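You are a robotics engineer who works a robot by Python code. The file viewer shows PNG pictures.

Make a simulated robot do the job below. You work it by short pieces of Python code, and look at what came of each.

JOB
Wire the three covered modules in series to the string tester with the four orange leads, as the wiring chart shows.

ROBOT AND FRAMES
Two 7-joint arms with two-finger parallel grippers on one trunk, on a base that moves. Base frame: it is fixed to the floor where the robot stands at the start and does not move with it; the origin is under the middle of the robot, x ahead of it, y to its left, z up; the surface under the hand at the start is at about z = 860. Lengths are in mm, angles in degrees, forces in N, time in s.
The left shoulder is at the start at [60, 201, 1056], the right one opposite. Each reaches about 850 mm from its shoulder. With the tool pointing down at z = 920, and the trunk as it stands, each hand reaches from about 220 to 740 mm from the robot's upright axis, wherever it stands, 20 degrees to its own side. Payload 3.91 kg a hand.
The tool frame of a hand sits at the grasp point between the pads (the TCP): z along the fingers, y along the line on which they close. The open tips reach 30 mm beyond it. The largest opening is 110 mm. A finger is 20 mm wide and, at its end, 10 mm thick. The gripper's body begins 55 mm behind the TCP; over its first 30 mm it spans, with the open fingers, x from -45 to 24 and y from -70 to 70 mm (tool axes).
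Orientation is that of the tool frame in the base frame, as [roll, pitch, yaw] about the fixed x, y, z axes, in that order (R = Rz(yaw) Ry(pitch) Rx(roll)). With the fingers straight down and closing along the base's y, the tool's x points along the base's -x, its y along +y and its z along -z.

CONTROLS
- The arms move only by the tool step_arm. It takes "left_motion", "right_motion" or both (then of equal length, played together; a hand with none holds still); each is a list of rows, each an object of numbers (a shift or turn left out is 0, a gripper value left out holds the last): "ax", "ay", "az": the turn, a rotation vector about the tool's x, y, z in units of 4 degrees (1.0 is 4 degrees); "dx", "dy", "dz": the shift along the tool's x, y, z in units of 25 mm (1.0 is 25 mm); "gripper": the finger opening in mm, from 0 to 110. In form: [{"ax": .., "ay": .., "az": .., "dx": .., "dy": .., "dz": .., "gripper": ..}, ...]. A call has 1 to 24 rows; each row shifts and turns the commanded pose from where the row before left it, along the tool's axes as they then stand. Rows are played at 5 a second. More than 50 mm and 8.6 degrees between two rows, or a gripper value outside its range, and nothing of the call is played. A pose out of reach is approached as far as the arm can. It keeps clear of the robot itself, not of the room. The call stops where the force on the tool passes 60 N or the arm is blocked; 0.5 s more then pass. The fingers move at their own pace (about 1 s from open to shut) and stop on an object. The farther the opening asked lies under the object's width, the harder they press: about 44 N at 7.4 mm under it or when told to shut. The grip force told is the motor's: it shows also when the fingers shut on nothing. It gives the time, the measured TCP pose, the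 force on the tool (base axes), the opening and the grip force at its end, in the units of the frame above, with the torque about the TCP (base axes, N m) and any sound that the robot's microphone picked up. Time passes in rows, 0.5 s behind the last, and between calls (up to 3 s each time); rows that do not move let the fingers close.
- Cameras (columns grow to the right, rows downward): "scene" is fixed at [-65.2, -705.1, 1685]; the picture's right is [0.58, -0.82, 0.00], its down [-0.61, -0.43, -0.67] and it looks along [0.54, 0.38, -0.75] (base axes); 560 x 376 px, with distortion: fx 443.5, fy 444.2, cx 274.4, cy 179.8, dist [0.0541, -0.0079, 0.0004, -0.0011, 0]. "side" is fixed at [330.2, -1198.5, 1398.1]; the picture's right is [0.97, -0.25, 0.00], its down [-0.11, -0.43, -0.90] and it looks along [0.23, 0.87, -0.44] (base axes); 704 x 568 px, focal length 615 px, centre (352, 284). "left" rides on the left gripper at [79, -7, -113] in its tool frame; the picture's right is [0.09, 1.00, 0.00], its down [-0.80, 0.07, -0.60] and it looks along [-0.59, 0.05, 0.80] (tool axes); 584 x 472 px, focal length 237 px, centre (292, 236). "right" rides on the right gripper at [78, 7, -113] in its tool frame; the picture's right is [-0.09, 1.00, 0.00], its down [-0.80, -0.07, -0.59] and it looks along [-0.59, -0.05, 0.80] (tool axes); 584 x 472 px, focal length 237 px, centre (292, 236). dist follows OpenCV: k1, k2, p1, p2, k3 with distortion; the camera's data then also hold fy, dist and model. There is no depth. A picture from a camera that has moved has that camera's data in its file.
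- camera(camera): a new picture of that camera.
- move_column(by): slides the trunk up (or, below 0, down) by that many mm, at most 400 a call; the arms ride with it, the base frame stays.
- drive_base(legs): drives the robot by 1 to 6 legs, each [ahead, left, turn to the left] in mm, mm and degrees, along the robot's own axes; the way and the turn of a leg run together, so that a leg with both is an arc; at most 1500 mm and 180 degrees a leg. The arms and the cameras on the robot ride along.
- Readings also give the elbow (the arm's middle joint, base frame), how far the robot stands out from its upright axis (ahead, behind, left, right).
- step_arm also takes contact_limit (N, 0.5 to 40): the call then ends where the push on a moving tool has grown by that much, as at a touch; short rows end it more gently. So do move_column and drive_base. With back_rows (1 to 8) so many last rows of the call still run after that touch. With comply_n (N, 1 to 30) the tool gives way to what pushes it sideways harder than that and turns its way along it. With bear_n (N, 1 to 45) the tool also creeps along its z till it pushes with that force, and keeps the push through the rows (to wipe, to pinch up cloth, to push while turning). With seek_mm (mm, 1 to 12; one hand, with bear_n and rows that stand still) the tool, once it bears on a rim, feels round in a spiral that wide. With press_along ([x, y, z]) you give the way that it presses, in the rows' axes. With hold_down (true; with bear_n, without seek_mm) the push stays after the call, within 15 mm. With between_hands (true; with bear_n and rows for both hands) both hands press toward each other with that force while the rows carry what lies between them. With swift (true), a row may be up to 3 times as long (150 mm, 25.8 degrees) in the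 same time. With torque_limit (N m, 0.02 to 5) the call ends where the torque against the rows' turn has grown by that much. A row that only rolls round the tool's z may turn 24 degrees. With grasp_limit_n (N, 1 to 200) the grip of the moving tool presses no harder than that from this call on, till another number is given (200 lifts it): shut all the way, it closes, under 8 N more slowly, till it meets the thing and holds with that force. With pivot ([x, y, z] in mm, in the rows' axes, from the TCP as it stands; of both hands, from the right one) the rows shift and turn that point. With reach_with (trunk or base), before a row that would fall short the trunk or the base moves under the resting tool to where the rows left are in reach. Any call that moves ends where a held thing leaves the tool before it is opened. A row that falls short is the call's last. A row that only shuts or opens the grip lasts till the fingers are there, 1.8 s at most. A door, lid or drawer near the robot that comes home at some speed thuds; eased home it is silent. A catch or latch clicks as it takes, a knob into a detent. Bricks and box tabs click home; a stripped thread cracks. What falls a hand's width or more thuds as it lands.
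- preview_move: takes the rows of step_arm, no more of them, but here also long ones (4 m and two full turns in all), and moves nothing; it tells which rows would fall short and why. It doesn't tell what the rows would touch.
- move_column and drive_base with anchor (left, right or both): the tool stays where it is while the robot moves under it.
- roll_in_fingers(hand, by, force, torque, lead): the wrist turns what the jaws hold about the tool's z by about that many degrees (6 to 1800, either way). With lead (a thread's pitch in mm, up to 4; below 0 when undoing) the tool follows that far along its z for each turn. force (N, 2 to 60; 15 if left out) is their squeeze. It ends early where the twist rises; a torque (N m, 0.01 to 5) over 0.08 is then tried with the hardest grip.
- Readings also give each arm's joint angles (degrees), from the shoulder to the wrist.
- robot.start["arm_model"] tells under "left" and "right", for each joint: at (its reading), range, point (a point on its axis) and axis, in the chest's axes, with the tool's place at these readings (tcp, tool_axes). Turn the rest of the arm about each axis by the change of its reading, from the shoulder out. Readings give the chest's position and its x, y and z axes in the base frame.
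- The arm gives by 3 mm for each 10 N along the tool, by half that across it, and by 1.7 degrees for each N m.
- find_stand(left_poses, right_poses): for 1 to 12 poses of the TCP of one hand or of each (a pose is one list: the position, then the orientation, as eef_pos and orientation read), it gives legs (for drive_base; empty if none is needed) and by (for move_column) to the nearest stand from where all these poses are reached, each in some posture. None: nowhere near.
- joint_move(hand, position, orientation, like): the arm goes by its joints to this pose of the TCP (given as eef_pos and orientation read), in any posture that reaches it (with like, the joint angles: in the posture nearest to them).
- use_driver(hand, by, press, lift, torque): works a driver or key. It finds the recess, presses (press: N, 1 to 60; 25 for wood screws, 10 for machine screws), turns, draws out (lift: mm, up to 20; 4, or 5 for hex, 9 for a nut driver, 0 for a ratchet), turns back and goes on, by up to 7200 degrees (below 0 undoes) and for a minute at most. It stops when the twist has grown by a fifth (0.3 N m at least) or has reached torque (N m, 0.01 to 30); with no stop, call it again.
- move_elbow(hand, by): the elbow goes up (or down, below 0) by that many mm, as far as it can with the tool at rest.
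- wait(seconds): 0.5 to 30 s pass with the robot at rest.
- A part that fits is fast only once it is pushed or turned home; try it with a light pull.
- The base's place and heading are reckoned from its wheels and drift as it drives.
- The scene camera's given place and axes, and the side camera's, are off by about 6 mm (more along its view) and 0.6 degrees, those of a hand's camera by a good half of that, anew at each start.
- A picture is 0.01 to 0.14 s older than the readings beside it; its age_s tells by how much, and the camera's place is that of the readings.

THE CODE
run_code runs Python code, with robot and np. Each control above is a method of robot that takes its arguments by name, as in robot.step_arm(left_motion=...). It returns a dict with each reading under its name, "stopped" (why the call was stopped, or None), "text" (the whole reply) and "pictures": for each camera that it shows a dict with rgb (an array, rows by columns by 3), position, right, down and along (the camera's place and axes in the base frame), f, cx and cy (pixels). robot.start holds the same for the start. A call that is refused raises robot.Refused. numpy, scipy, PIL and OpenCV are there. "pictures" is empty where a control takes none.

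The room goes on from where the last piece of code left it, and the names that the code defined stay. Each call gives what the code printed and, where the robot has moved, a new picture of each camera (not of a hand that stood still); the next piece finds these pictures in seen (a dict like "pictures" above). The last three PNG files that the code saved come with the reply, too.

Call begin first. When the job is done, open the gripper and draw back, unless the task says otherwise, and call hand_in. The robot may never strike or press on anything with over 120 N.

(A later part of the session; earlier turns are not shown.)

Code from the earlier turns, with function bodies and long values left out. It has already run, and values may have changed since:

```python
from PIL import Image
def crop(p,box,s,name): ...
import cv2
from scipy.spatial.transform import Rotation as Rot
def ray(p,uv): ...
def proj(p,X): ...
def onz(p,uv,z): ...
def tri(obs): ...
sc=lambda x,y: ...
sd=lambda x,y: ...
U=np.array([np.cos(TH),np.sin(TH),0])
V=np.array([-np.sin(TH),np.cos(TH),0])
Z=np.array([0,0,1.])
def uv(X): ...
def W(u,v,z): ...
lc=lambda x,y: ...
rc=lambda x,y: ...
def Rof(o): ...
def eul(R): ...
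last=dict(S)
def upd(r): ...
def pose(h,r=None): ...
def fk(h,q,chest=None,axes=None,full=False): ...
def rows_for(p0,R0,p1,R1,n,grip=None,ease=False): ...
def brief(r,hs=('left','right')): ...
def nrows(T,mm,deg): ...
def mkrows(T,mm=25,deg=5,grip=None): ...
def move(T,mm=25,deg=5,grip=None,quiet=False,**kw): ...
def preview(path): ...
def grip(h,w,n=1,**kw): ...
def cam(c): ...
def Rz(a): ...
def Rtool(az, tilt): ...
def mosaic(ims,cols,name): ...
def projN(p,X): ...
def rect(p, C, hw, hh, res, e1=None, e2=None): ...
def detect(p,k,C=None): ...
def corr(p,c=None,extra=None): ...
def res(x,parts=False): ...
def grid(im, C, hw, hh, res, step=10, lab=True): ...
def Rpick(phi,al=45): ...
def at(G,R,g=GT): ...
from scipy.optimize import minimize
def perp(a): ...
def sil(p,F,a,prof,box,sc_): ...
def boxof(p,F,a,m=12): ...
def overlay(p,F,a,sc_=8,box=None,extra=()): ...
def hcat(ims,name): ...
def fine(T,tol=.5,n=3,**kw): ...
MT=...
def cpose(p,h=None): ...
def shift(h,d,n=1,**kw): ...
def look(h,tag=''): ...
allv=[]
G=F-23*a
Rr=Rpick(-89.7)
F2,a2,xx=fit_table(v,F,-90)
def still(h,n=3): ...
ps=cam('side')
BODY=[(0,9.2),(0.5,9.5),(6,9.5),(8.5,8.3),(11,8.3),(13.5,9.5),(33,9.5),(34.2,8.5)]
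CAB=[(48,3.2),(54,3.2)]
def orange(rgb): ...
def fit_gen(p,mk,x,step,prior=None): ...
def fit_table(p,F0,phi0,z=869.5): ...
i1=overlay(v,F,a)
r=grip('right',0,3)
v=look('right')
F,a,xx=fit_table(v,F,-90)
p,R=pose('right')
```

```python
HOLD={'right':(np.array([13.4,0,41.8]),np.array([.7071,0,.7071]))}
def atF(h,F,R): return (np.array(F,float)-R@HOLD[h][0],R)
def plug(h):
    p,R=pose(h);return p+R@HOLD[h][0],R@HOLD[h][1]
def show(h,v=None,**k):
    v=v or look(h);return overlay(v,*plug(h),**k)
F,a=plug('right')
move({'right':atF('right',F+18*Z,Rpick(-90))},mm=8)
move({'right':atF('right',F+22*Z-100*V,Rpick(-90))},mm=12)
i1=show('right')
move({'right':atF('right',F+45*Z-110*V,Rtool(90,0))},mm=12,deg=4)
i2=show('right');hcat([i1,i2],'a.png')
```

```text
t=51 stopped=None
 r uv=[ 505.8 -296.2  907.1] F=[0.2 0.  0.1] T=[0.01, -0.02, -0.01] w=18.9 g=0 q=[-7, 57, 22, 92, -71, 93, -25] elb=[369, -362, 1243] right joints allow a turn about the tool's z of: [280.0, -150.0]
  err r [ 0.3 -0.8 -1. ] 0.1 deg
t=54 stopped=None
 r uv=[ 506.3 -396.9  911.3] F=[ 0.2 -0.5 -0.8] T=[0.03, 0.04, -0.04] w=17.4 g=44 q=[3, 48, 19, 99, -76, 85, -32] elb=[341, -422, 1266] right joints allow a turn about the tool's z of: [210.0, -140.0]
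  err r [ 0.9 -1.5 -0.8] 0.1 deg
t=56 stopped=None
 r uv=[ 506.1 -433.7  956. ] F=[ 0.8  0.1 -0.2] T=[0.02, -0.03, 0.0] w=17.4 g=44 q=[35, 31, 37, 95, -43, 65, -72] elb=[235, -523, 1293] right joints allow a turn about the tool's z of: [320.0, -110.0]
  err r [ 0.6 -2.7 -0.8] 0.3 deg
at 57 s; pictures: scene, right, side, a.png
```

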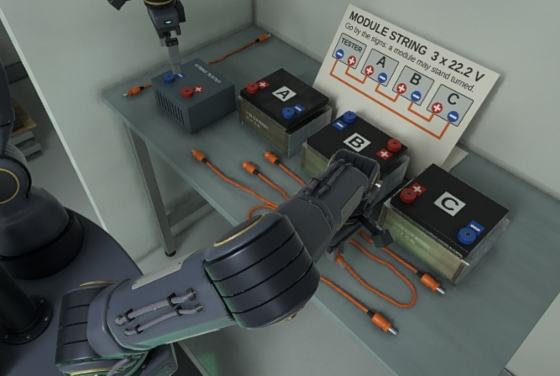

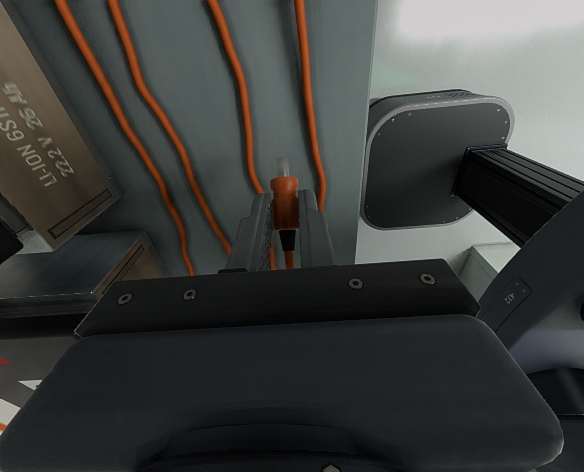

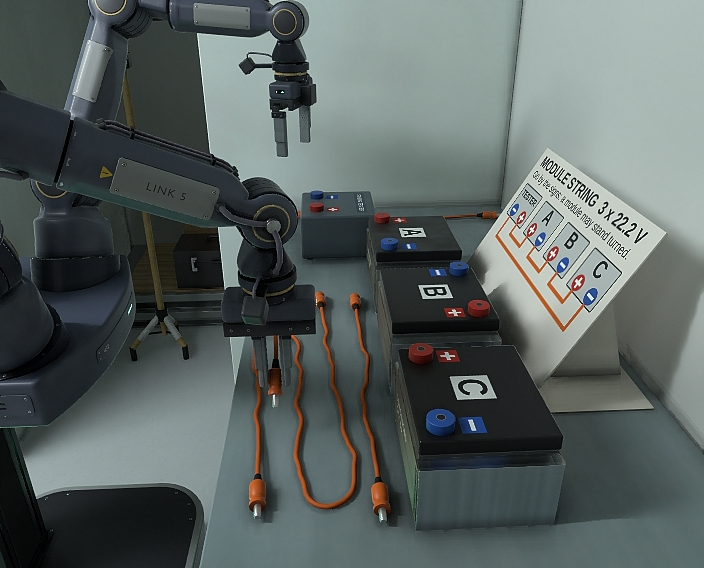

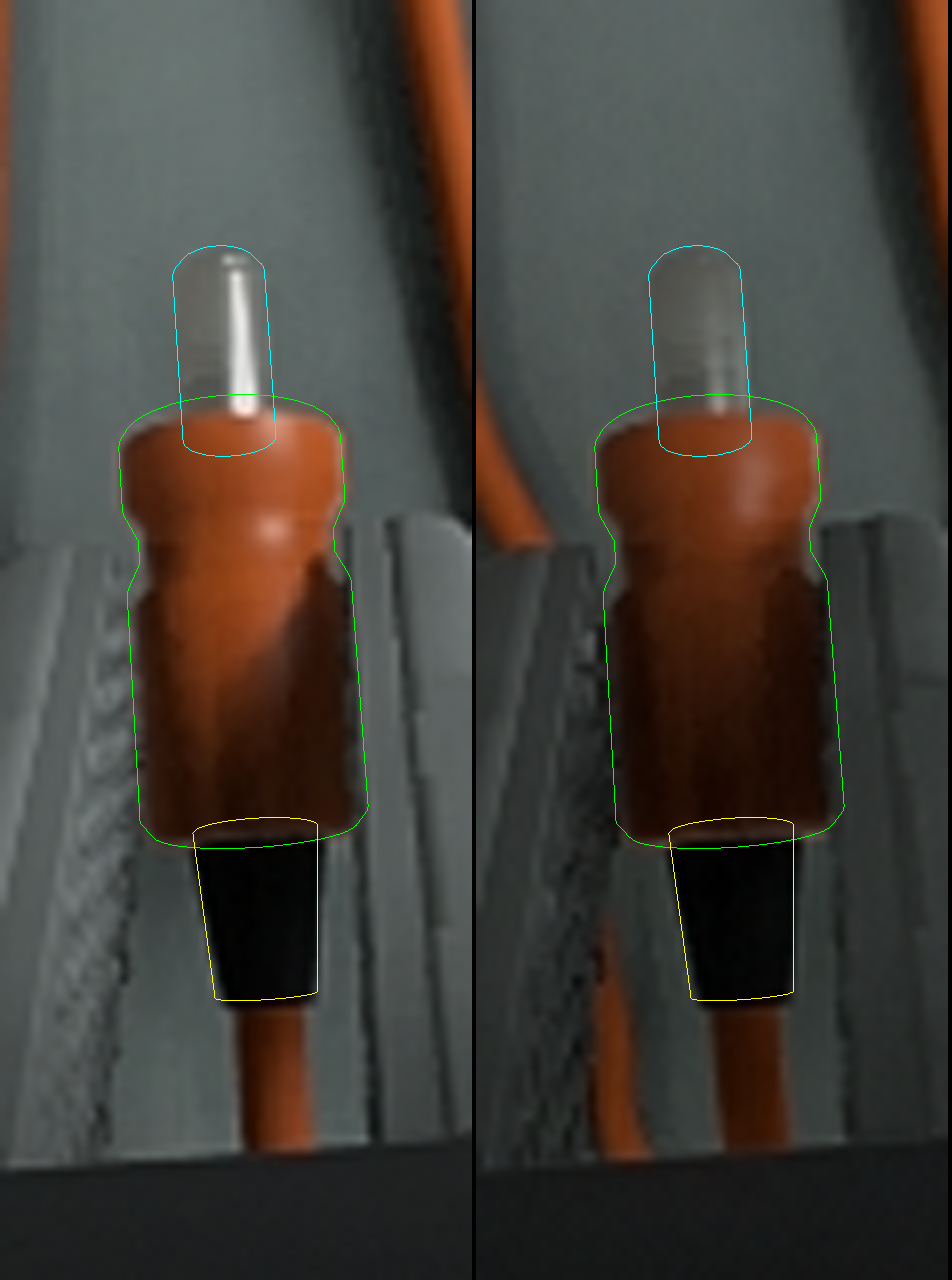

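```python
GR={'left':None,'right':0}
def mkrows(T,mm=25,deg=5,grip=None):
    n=nrows(T,mm,deg);grip=grip or {}
    for h in grip: GR[h]=grip[h]
    return {h+'_motion':rows_for(*pose(h),np.array(p1,float),R1,n,GR[h],ease=n>3) for h,(p1,R1) in T.items()},n
def grip(h,w,n=1,**kw):
    GR[h]=w
    return upd(robot.step_arm(**{h+'_motion':[{'gripper':float(w)}]*n},**kw))
def gk(h): return {} if GR[h] is None else {'gripper':float(GR[h])}
def shift(h,d,n=1,**kw):
    R=pose(h)[1];e=R.T@np.array(d,float)/25/n
    return upd(robot.step_arm(**{h+'_motion':[dict(dx=float(e[0]),dy=float(e[1]),dz=float(e[2]),**gk(h))]*n},**kw))
def still(h,n=3,**kw):
    return upd(robot.step_arm(**{h+'_motion':[gk(h)]*n},**kw))
move({'right':atF('right',W(503,-450,885),Rpick(-90))},mm=12,deg=4)
for i in range(3):
    r=shift('right',-3*Z);print(r['right_gripper_width'],r['right_gripper_force'],r['right_force'])
i1=show('right')
p,R=pose('right');c=(p+R@[-10,0,30])[2];print(c)
r=shift('right',-(c-861.2)*Z,n=5,contact_limit=4);brief(r,['right'])
r=grip('right',27,2);brief(r,['right'])
v=look('right');F,a,xx=fit_table(v,plug('right')[0],-90);p,R=pose('right');print(xx,'F tool',R.T@(F-p),'a',np.round(R.T@a,3).tolist(),'corner',uv(p+R@[-10,0,30]))
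hcat([i1,overlay(v,F,a)],'a.png')
```

```text
t=59 stopped=None
 r uv=[ 503.3 -408.7  904.8] F=[ 0.7 -0.3  0.4] T=[-0.02, 0.0, -0.02] w=17.4 g=44 q=[5, 48, 18, 100, -78, 84, -31] elb=[338, -426, 1260] right joints allow a turn about the tool's z of: [210.0, -140.0]
  err r [ 0.3  2.2 -0.3] 0.3 deg
17.4 44.1 [0.0, -0.2, -0.6]
17.4 44.3 [-0.3, -0.2, 0.4]
17.4 44.2 [-0.6, 0.0, -0.1]
868.3874100055617
t=63 stopped=stopped in row 5 (right hand): the force on the tool changed by as much as was asked; the commanded pose now lies on the row's line, as far along as the tool got
 r uv=[ 502.6 -409.2  892.6] F=[-0.2 -0.6 -0.2] T=[-0.01, 0.02, -0.02] w=17.4 g=45 q=[5, 50, 17, 100, -79, 83, -30] elb=[347, -426, 1256] right joints allow a turn about the tool's z of: [200.0, -140.0] stopped in row 5 (right hand): the force on the tool changed by as much as was asked; the commanded pose now lies on the row's line, as far along as the tool got
t=64 stopped=None
 r uv=[ 503.1 -409.2  892.2] F=[0.2 0.2 0. ] T=[-0.02, 0.04, 0.0] w=27.2 g=0 q=[5, 50, 17, 100, -79, 83, -30] elb=[344, -423, 1254] right joints allow a turn about the tool's z of: [200.0, -140.0]
[ 502.6 -448.8  -89.6] F tool [12.  -0.1 44. ] a [0.705, -0.007, 0.709] corner [ 502.5 -423.3  863.8]
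at 64 s; pictures: scene, right, side, a.png
```

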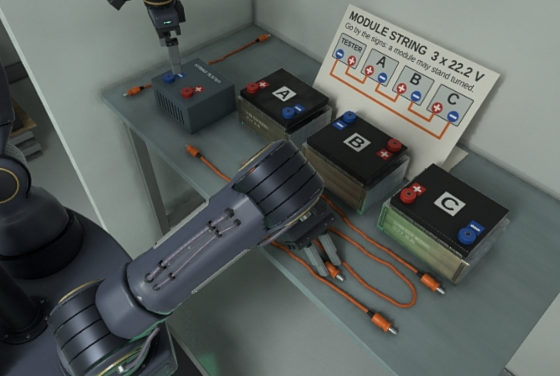

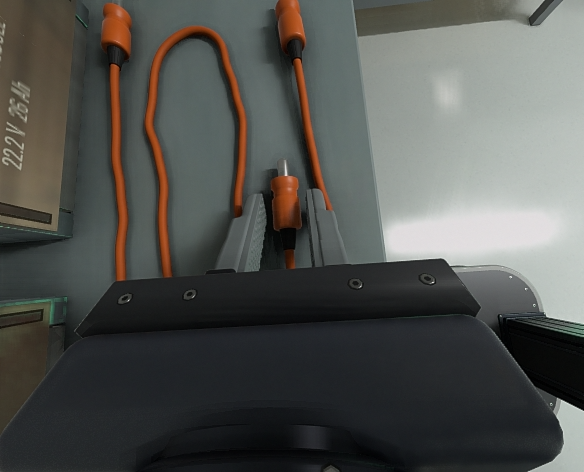

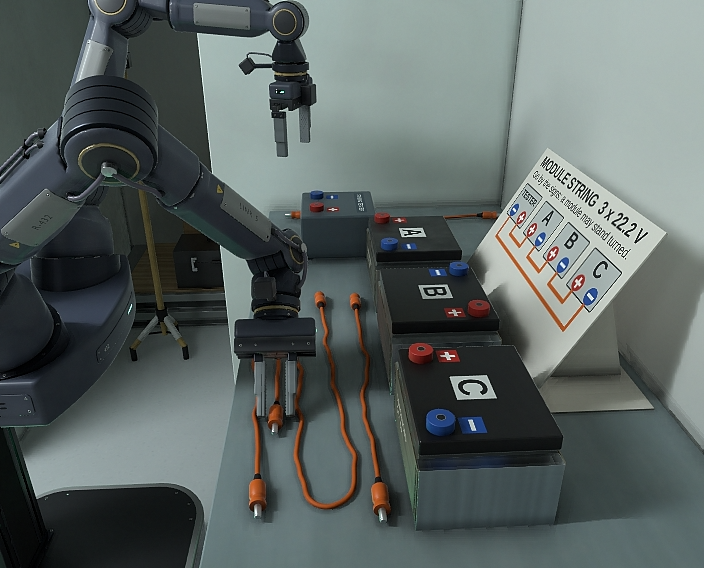

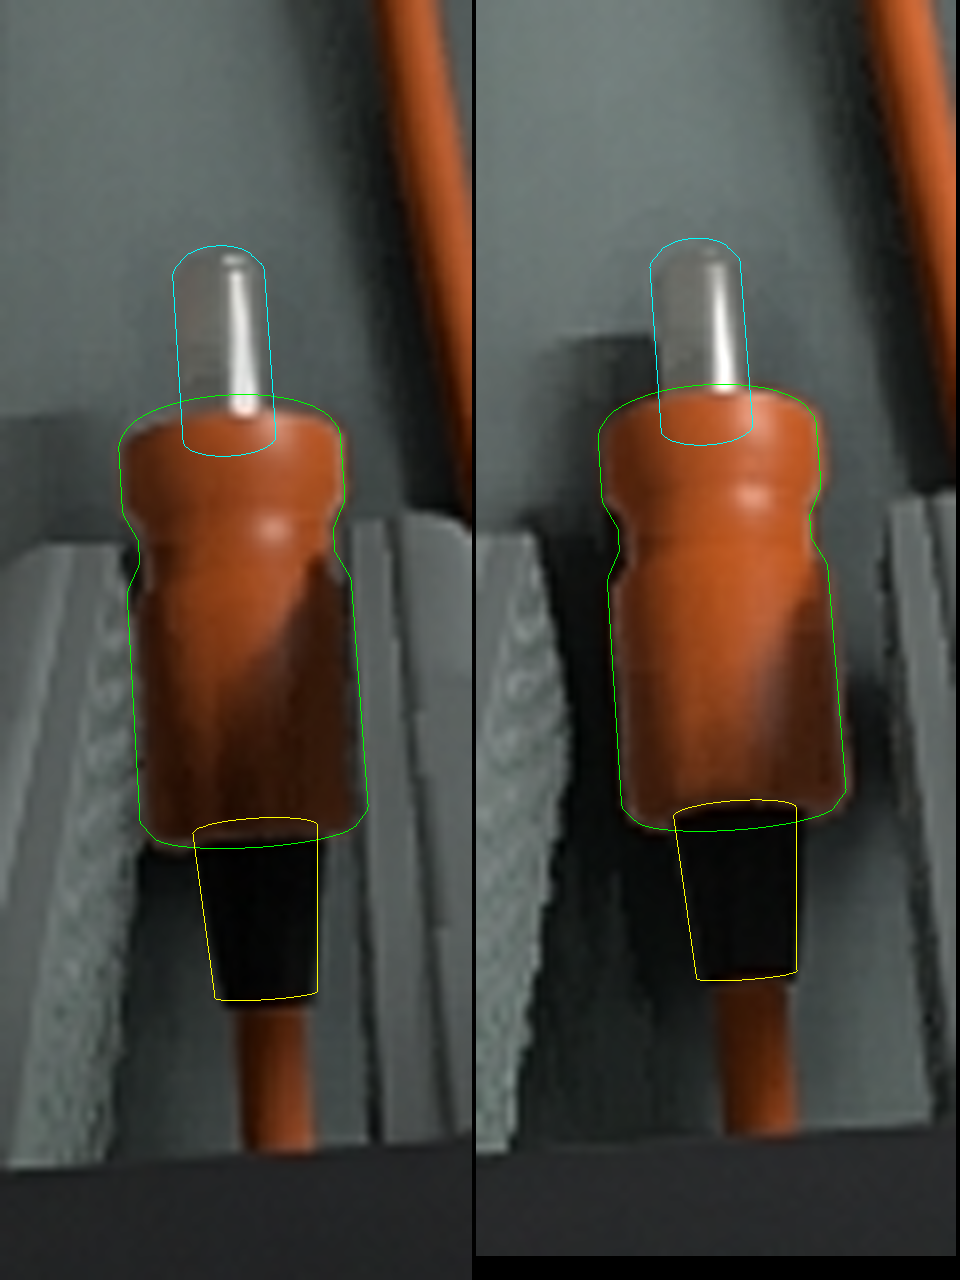

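```python
grip('right',23.5,2)
shift('right',-1.2*V)
r=shift('right',-3.1*Z,n=4,contact_limit=4);brief(r,['right'])
v=look('right');F,a,xx=fit_table(v,F,-90);p,R=pose('right');print(xx,'F tool',R.T@(F-p),'a',np.round(R.T@a,3).tolist(),'corner',uv(p+R@[-10,0,30]))
r=grip('right',0,3);print(r['t'],r['right_gripper_width'],r['right_gripper_force'])
for i in range(3):
    r=still('right',3);print(r['t'],r['right_gripper_width'],r['right_gripper_force'])
v=look('right');F,a,xx=fit_table(v,F,-90);p,R=pose('right');print(xx,'F tool',R.T@(F-p),'a',np.round(R.T@a,3).tolist(),'corner',uv(p+R@[-10,0,30]))
Ft=R.T@(F-p);at_=R.T@a;Ft[1]=0;at_[1]=0;HOLD['right']=(Ft,at_/np.linalg.norm(at_))
i1=show('right',v)
for i in range(5):
    r=shift('right',4*Z);print(r['t'],r['right_gripper_width'],r['right_gripper_force'])
hcat([i1,show('right')],'a.png')
```

```text
t=66 stopped=None
 r uv=[ 504.7 -411.1  887. ] F=[-0.4 -0.3 -0.2] T=[0.0, 0.02, 0.0] w=23.2 g=0 q=[5, 50, 17, 100, -79, 83, -30] elb=[348, -426, 1251] right joints allow a turn about the tool's z of: [200.0, -140.0]
[ 503.4 -448.7  -89.4] F tool [13.5 -0.2 40.2] a [0.704, -0.008, 0.71] corner [ 503.1 -424.9  860. ]
67.2 17.4 43.6
67.9 17.4 44.3
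68.6 17.4 44.2
69.3 17.4 44.3
[ 502.8 -448.8  -91.5] F tool [13.4  0.4 39.8] a [0.709, 0.026, 0.705] corner [ 503.2 -425.2  859.9]
70.0 17.4 44.1
70.4 17.4 43.3
71.1 17.4 43.9
71.6 17.4 44.6
72.1 17.4 44.2
at 72 s; pictures: scene, right, side, a.png
```

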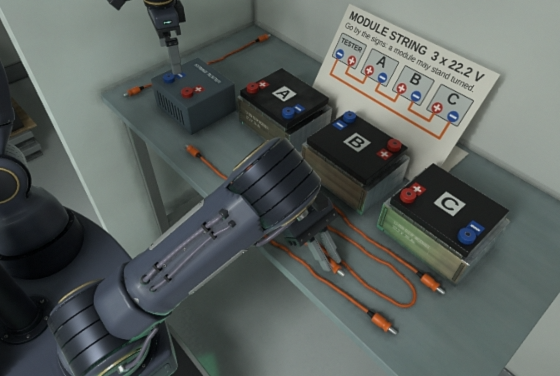

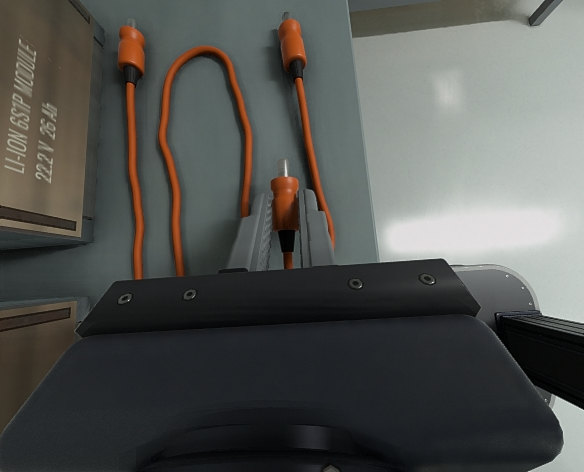

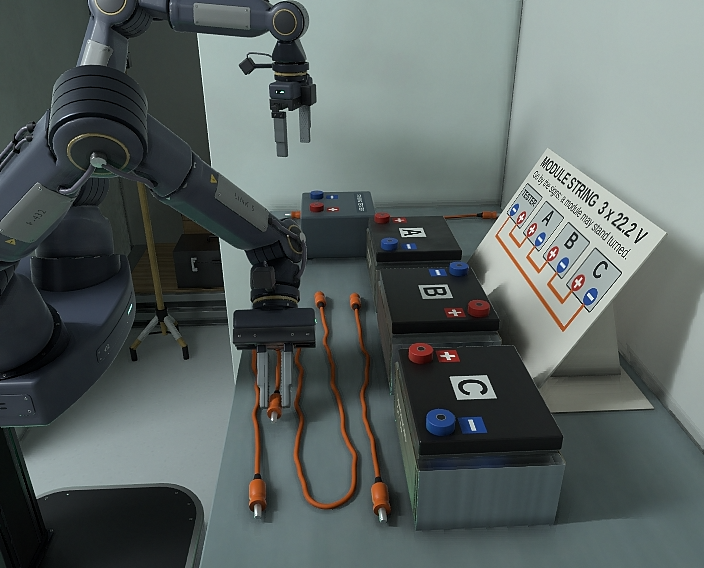

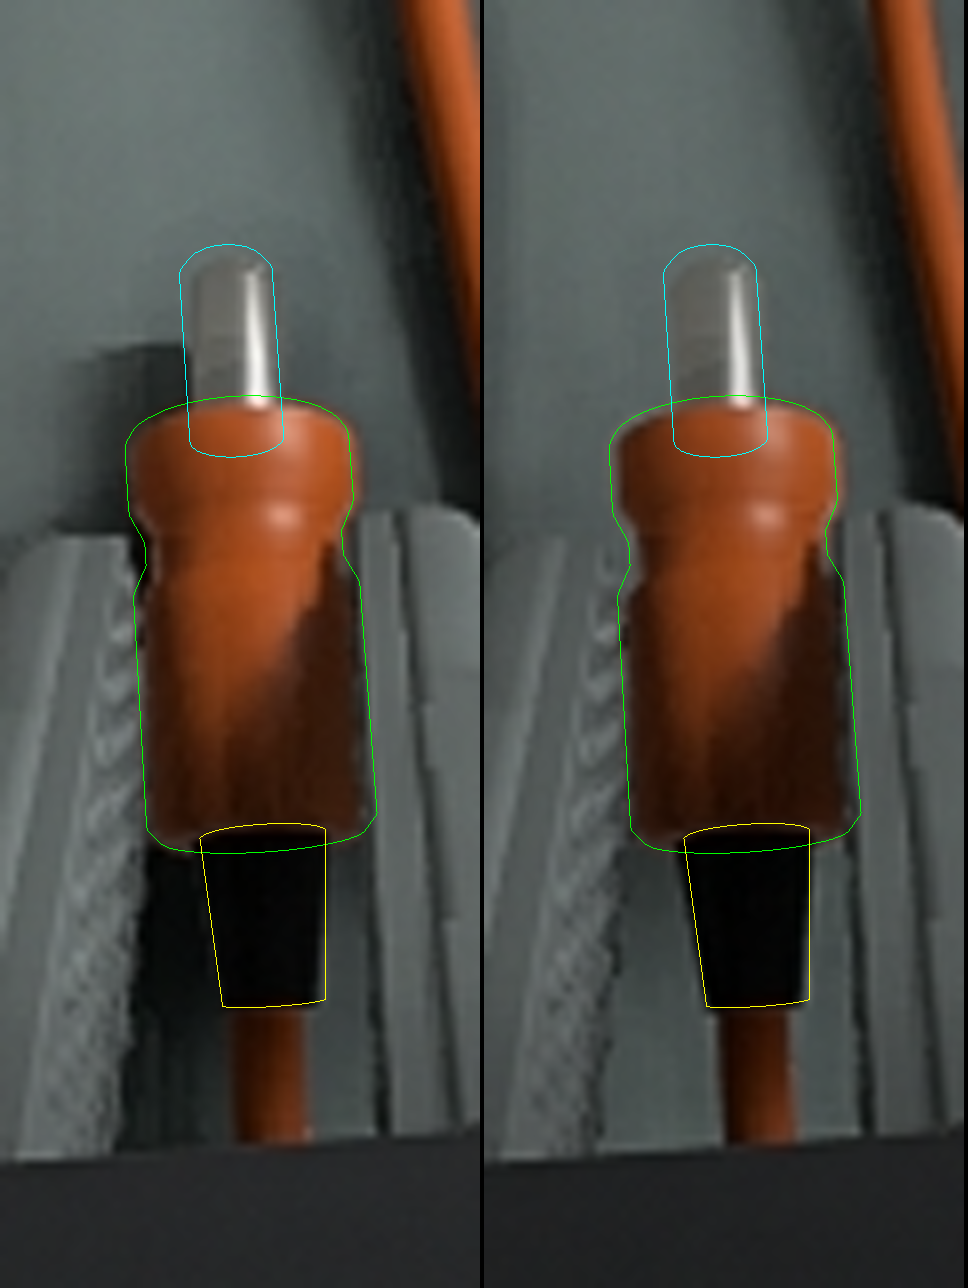

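```python
HOLD['right']=(np.array([13.2,0.3,40.3]),np.array([.7071,0,.7071]))
move({'right':atF('right',W(503,-450,915),Rtool(90,0))},mm=12,deg=4)
T1={'left':(W(500,20,1060),Rtool(-80,0))}
T2={'left':at(W(497,40,870+80),Rpick(90))}
r=preview([T1,T2])
if 'short' not in r['text']:
    move(T1,mm=30,deg=6,grip={'left':40});move(T2)
    v=look('left');C=W(500,40,869.5)
    im,X=rect(v,C,90,50,.15);Image.fromarray(grid(im,C,90,50,.15)).save('a.png')
```

```text
t=75 stopped=None
 r uv=[ 502.7 -435.6  955.6] F=[ 0.4  0.8 -0.8] T=[0.0, 0.01, 0.03] w=17.4 g=44 q=[34, 31, 36, 96, -43, 65, -72] elb=[231, -525, 1295] right joints allow a turn about the tool's z of: [320.0, -110.0]
  err r [-0.6  1.2  0.3] 0.4 deg
every row is in reach
t=77 stopped=None
 l uv=[ 498.9   17.5 1059.7] F=[ 0.2 -0.7  0. ] T=[-0.01, 0.03, 0.0] w=39.5 g=0 q=[-9, 25, 10, 90, -24, 74, -53] elb=[229, 156, 1352] left joints allow a turn about the tool's z of: [130.0, -290.0]
  err l [-1.1 -2.5 -0.3] 0.2 deg
t=80 stopped=None
 l uv=[497.2  28.  969.3] F=[ 0.3 -0.   0.8] T=[-0.02, 0.02, -0.02] w=39.5 g=0 q=[-27, 48, -1, 92, -54, 86, -36] elb=[313, 47, 1306] left joints allow a turn about the tool's z of: [140.0, -290.0]
  err l [ 0.2  2.1 -0.5] 0.4 deg
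at 80 s; pictures: scene, right, left, side, a.png
```

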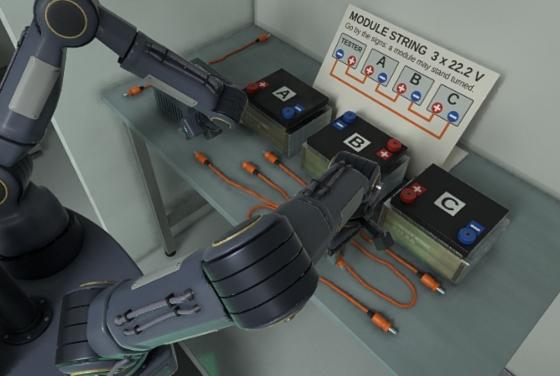

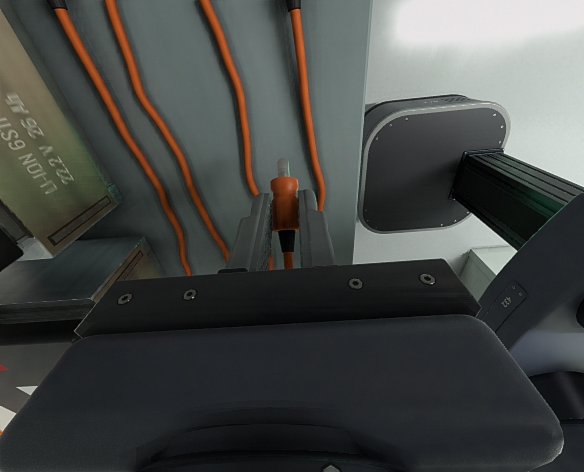

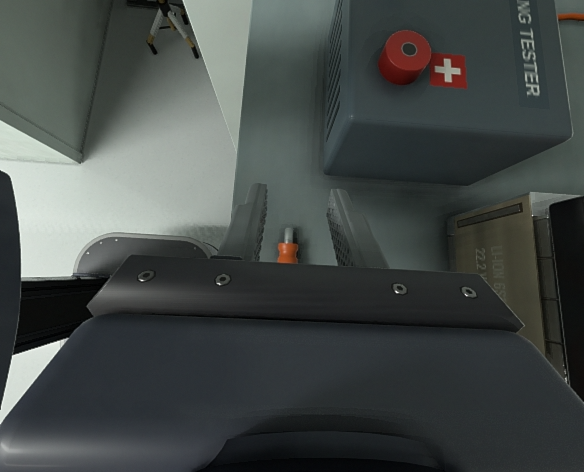

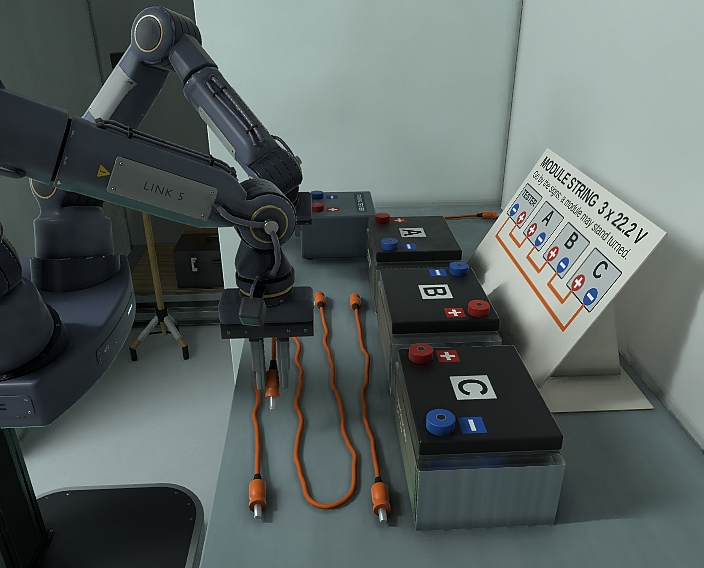

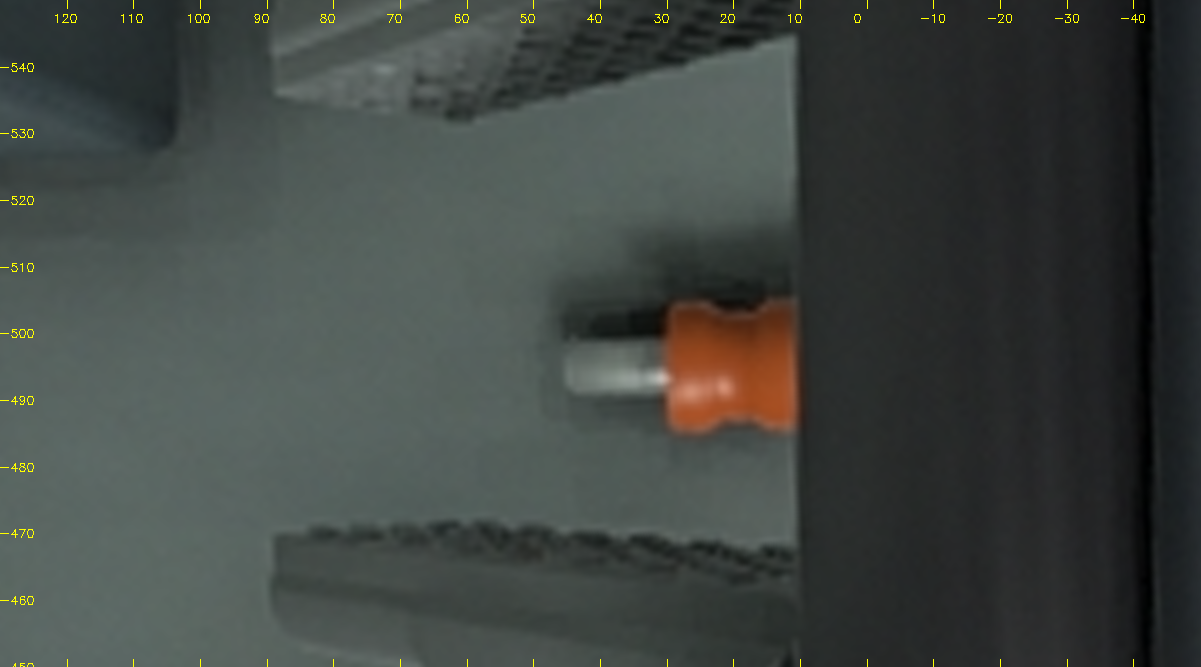

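```python
SG=24.0
AL={'left':45,'right':45}
def gt(al):
    s,c=np.sin(np.radians(al)),np.cos(np.radians(al));return np.array([-10,0,30.])+8.9*np.array([s,0,-c])
def hover(h,F,phi,hts=(28,12),w=28,al=45):
    AL[h]=al;a=np.cos(np.radians(phi))*U+np.sin(np.radians(phi))*V
    for ht in hts:
        move({h:at(F-SG*a+ht*Z,Rpick(phi,al),gt(al))},mm=14,deg=4,grip={h:w},quiet=True)
        v=look(h);F,a,xx=fit_table(v,F,phi);phi=xx[2];print(' hover',ht,xx)
    brief(last,[h])
    return F,phi,overlay(v,F,a)
def descend(h,F,phi):
    al=AL[h];a=np.cos(np.radians(phi))*U+np.sin(np.radians(phi))*V
    move({h:at(F-SG*a+7*Z,Rpick(phi,al),gt(al))},mm=6,deg=3,quiet=True,contact_limit=5)
    r=shift(h,-7*Z,n=5,contact_limit=4);print(' stop',r['stopped'],'F',uv(r[h+'_force']))
    v=look(h);F,a,xx=fit_table(v,F,phi);p,R=pose(h)
    print(xx,'G tool',R.T@(F-SG*a-p),'want',gt(al),'a',np.round(R.T@a,3).tolist(),'corner',uv(p+R@[-10,0,30]))
    return F,xx[2],overlay(v,F,a)
def close(h,F,phi):
    v=look(h);F,a,xx=fit_table(v,F,phi);p,R=pose(h);Ft=R.T@(F-p);at_=R.T@a
    grip(h,0,3);r=still(h,3);r=still(h,3);print(' grip',r[h+'_gripper_width'],r[h+'_gripper_force'],uv(r[h+'_force']))
    v=look(h);F,a,xx=fit_table(v,F,phi);p,R=pose(h);F2=R.T@(F-p);print(' F tool',Ft,F2,np.round(R.T@a,3).tolist())
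    Ft=(Ft+F2)/2;Ft[1]=F2[1];at_[1]=0;HOLD[h]=(Ft,at_/np.linalg.norm(at_))
    i1=show(h,v)
    for i in range(2):
        r=shift(h,8*Z,n=2);print(' lift',r[h+'_gripper_width'],r[h+'_gripper_force'])
    return [i1,show(h)]
FL,phiL,i1=hover('left',W(495,30,869.5),90)
FL,phiL,i2=descend('left',FL,phiL)
hcat([i1,i2],'a.png')
```

```text
hover 28 [495.5  29.7  90.2]
 hover 12 [496.   29.1  89.9]
t=83 stopped=None
 l uv=[496.3  -9.1 899.9] F=[-0.4 -0.2  0.2] T=[-0.01, 0.01, 0.03] w=27.7 g=0 q=[-28, 58, -1, 89, -54, 82, -29] elb=[345, 5, 1266] left joints allow a turn about the tool's z of: [150.0, -280.0]
 stop None F [-0.8  0.6  0. ]
[495.1  29.2  90.5] G tool [-3.8 -0.1 24. ] want [-3.7  0.  23.7] a [0.712, -0.013, 0.703] corner [495.4   5.  860.9]
at 85 s; pictures: scene, left, side, a.png
```

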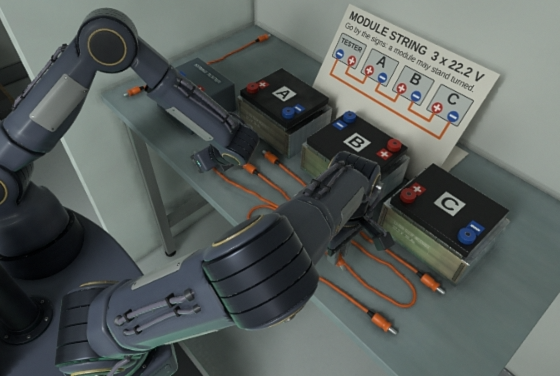

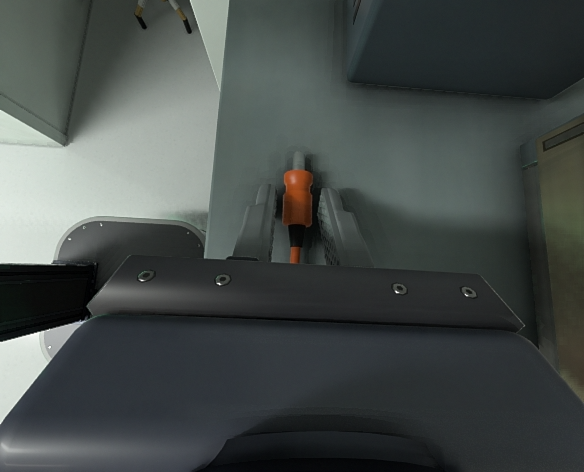

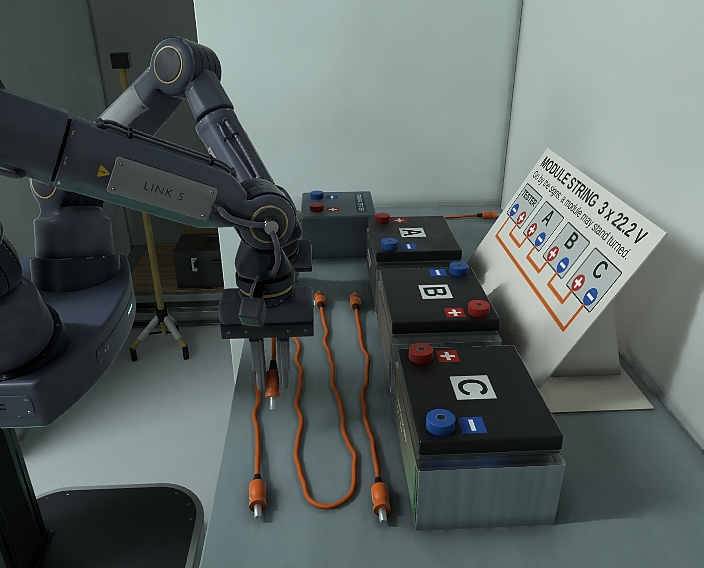

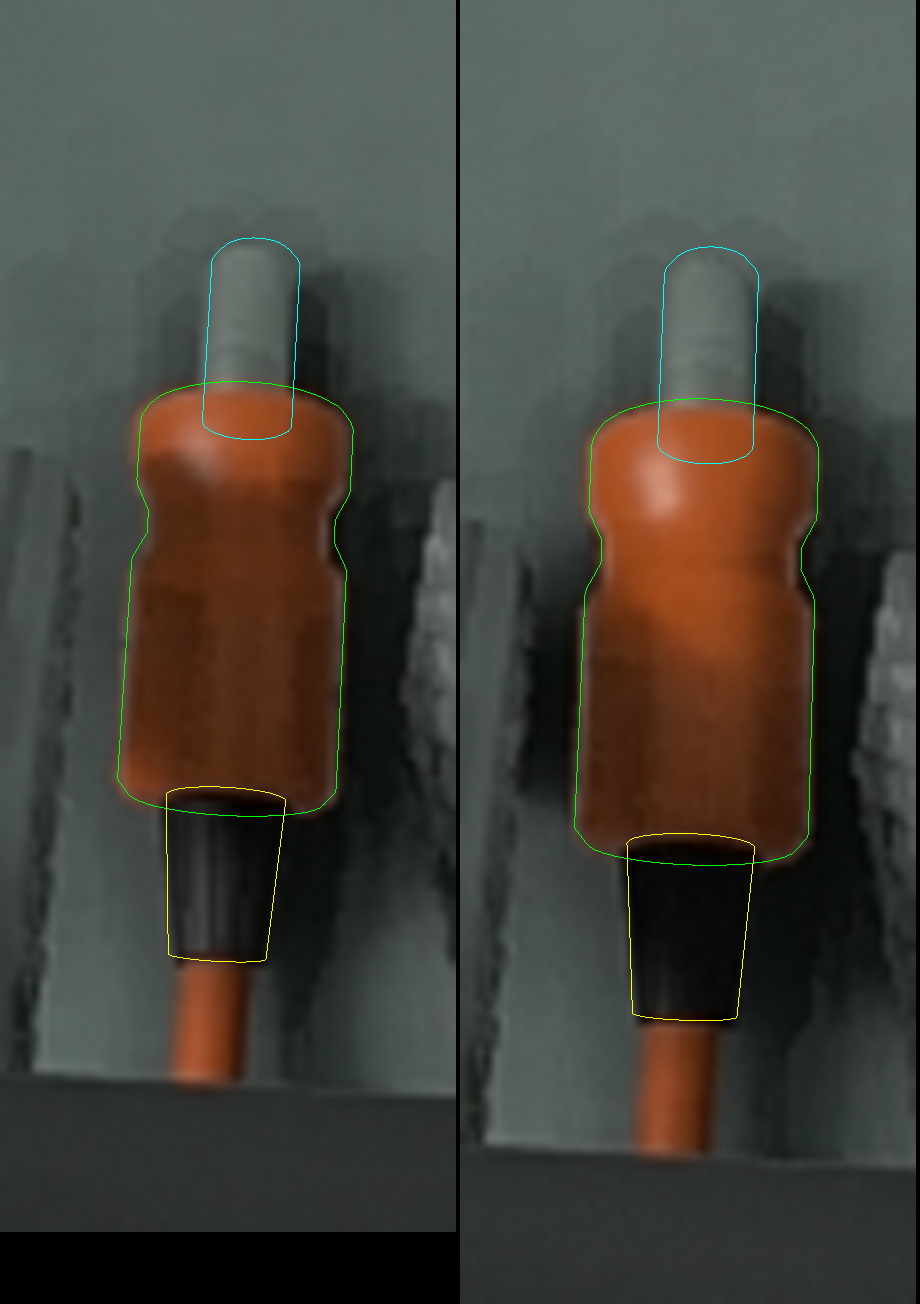

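```python
ims=close('left',FL,phiL)
move({'left':atF('left',W(495,-5,935),Rtool(-90,0)),'right':atF('right',W(503,-430,935),Rtool(90,0))},mm=12,deg=4)
T1={'left':atF('left',W(520,-50,1020),Rtool(-60,20)),'right':atF('right',W(520,-390,1020),Rtool(60,20))}
T2={'left':atF('left',W(570,-90,1040),Rtool(-20,45)),'right':atF('right',W(600,-360,1040),Rtool(15,45))}
r=preview([T1,T2])
if 'short' not in r['text']:
    move(T1,mm=15,deg=4);move(T2,mm=15,deg=4)
    ims+=[show('left'),show('right')]
hcat(ims,'a.png')
```

```text
grip 17.2 44.2 [-0.1 -0.2  1.5]
 F tool [13.2 -0.3 40.8] [13.5 -0.1 40.8] [0.71, -0.003, 0.704]
 lift 17.3 44.4
 lift 17.3 44.5
t=92 stopped=None
 l uv=[497.2 -16.5 975.9] F=[0.4 0.7 0.1] T=[0.0, -0.02, 0.04] w=17.1 g=44 q=[-7, 33, 15, 97, -31, 62, -53] elb=[272, 149, 1330]
 r uv=[ 501.5 -416.1  974.2] F=[-1.2 -0.8  0.8] T=[-0.01, 0.01, -0.02] w=17.4 g=44 q=[32, 29, 37, 96, -41, 67, -70] elb=[229, -516, 1302] left joints allow a turn about the tool's z of: [130.0, -300.0] right joints allow a turn about the tool's z of: [260.0, -110.0]
  err l [2.1 1.9 0.1] 0.5 deg
  err r [-1.8  0.7 -1.1] 0.3 deg
every row is in reach
t=94 stopped=None
 l uv=[ 519.5  -48.9 1064.1] F=[ 0.4 -0.3 -2.1] T=[0.02, 0.02, 0.02] w=17.1 g=43 q=[-5, 24, 16, 94, -15, 55, -34] elb=[227, 166, 1347]
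 r uv=[ 522.6 -392.2 1062.5] F=[ 0.5 -0.6  0. ] T=[0.02, -0.02, 0.04] w=17.4 g=44 q=[37, 21, 40, 90, -18, 64, -55] elb=[184, -507, 1329] left joints allow a turn about the tool's z of: [170.0, -260.0] right joints allow a turn about the tool's z of: [240.0, -150.0]
  err l [ 0.1 -0.1  1.2] 0.3 deg
  err r [ 3.  -0.8  0.1] 0.0 deg
t=97 stopped=None
 l uv=[ 551.1  -85.5 1077.2] F=[ 0.1 -0.2 -0.3] T=[0.03, 0.02, 0.01] w=17.1 g=44 q=[-38, 21, -14, 109, -46, 18, 38] elb=[182, 114, 1379]
 r uv=[ 579.8 -364.8 1079.9] F=[ 0.7 -0.3 -0.6] T=[-0.03, -0.01, 0.01] w=17.4 g=44 q=[23, 14, 25, 105, -26, 21, -2] elb=[161, -475, 1351] left joints allow a turn about the tool's z of: [230.0, -230.0] right joints allow a turn about the tool's z of: [250.0, -200.0]
  err l [-0.7 -2.2 -1.1] 0.2 deg
  err r [-1.7  0.5  2.1] 0.4 deg
at 97 s; pictures: scene, right, left, side, a.png
```

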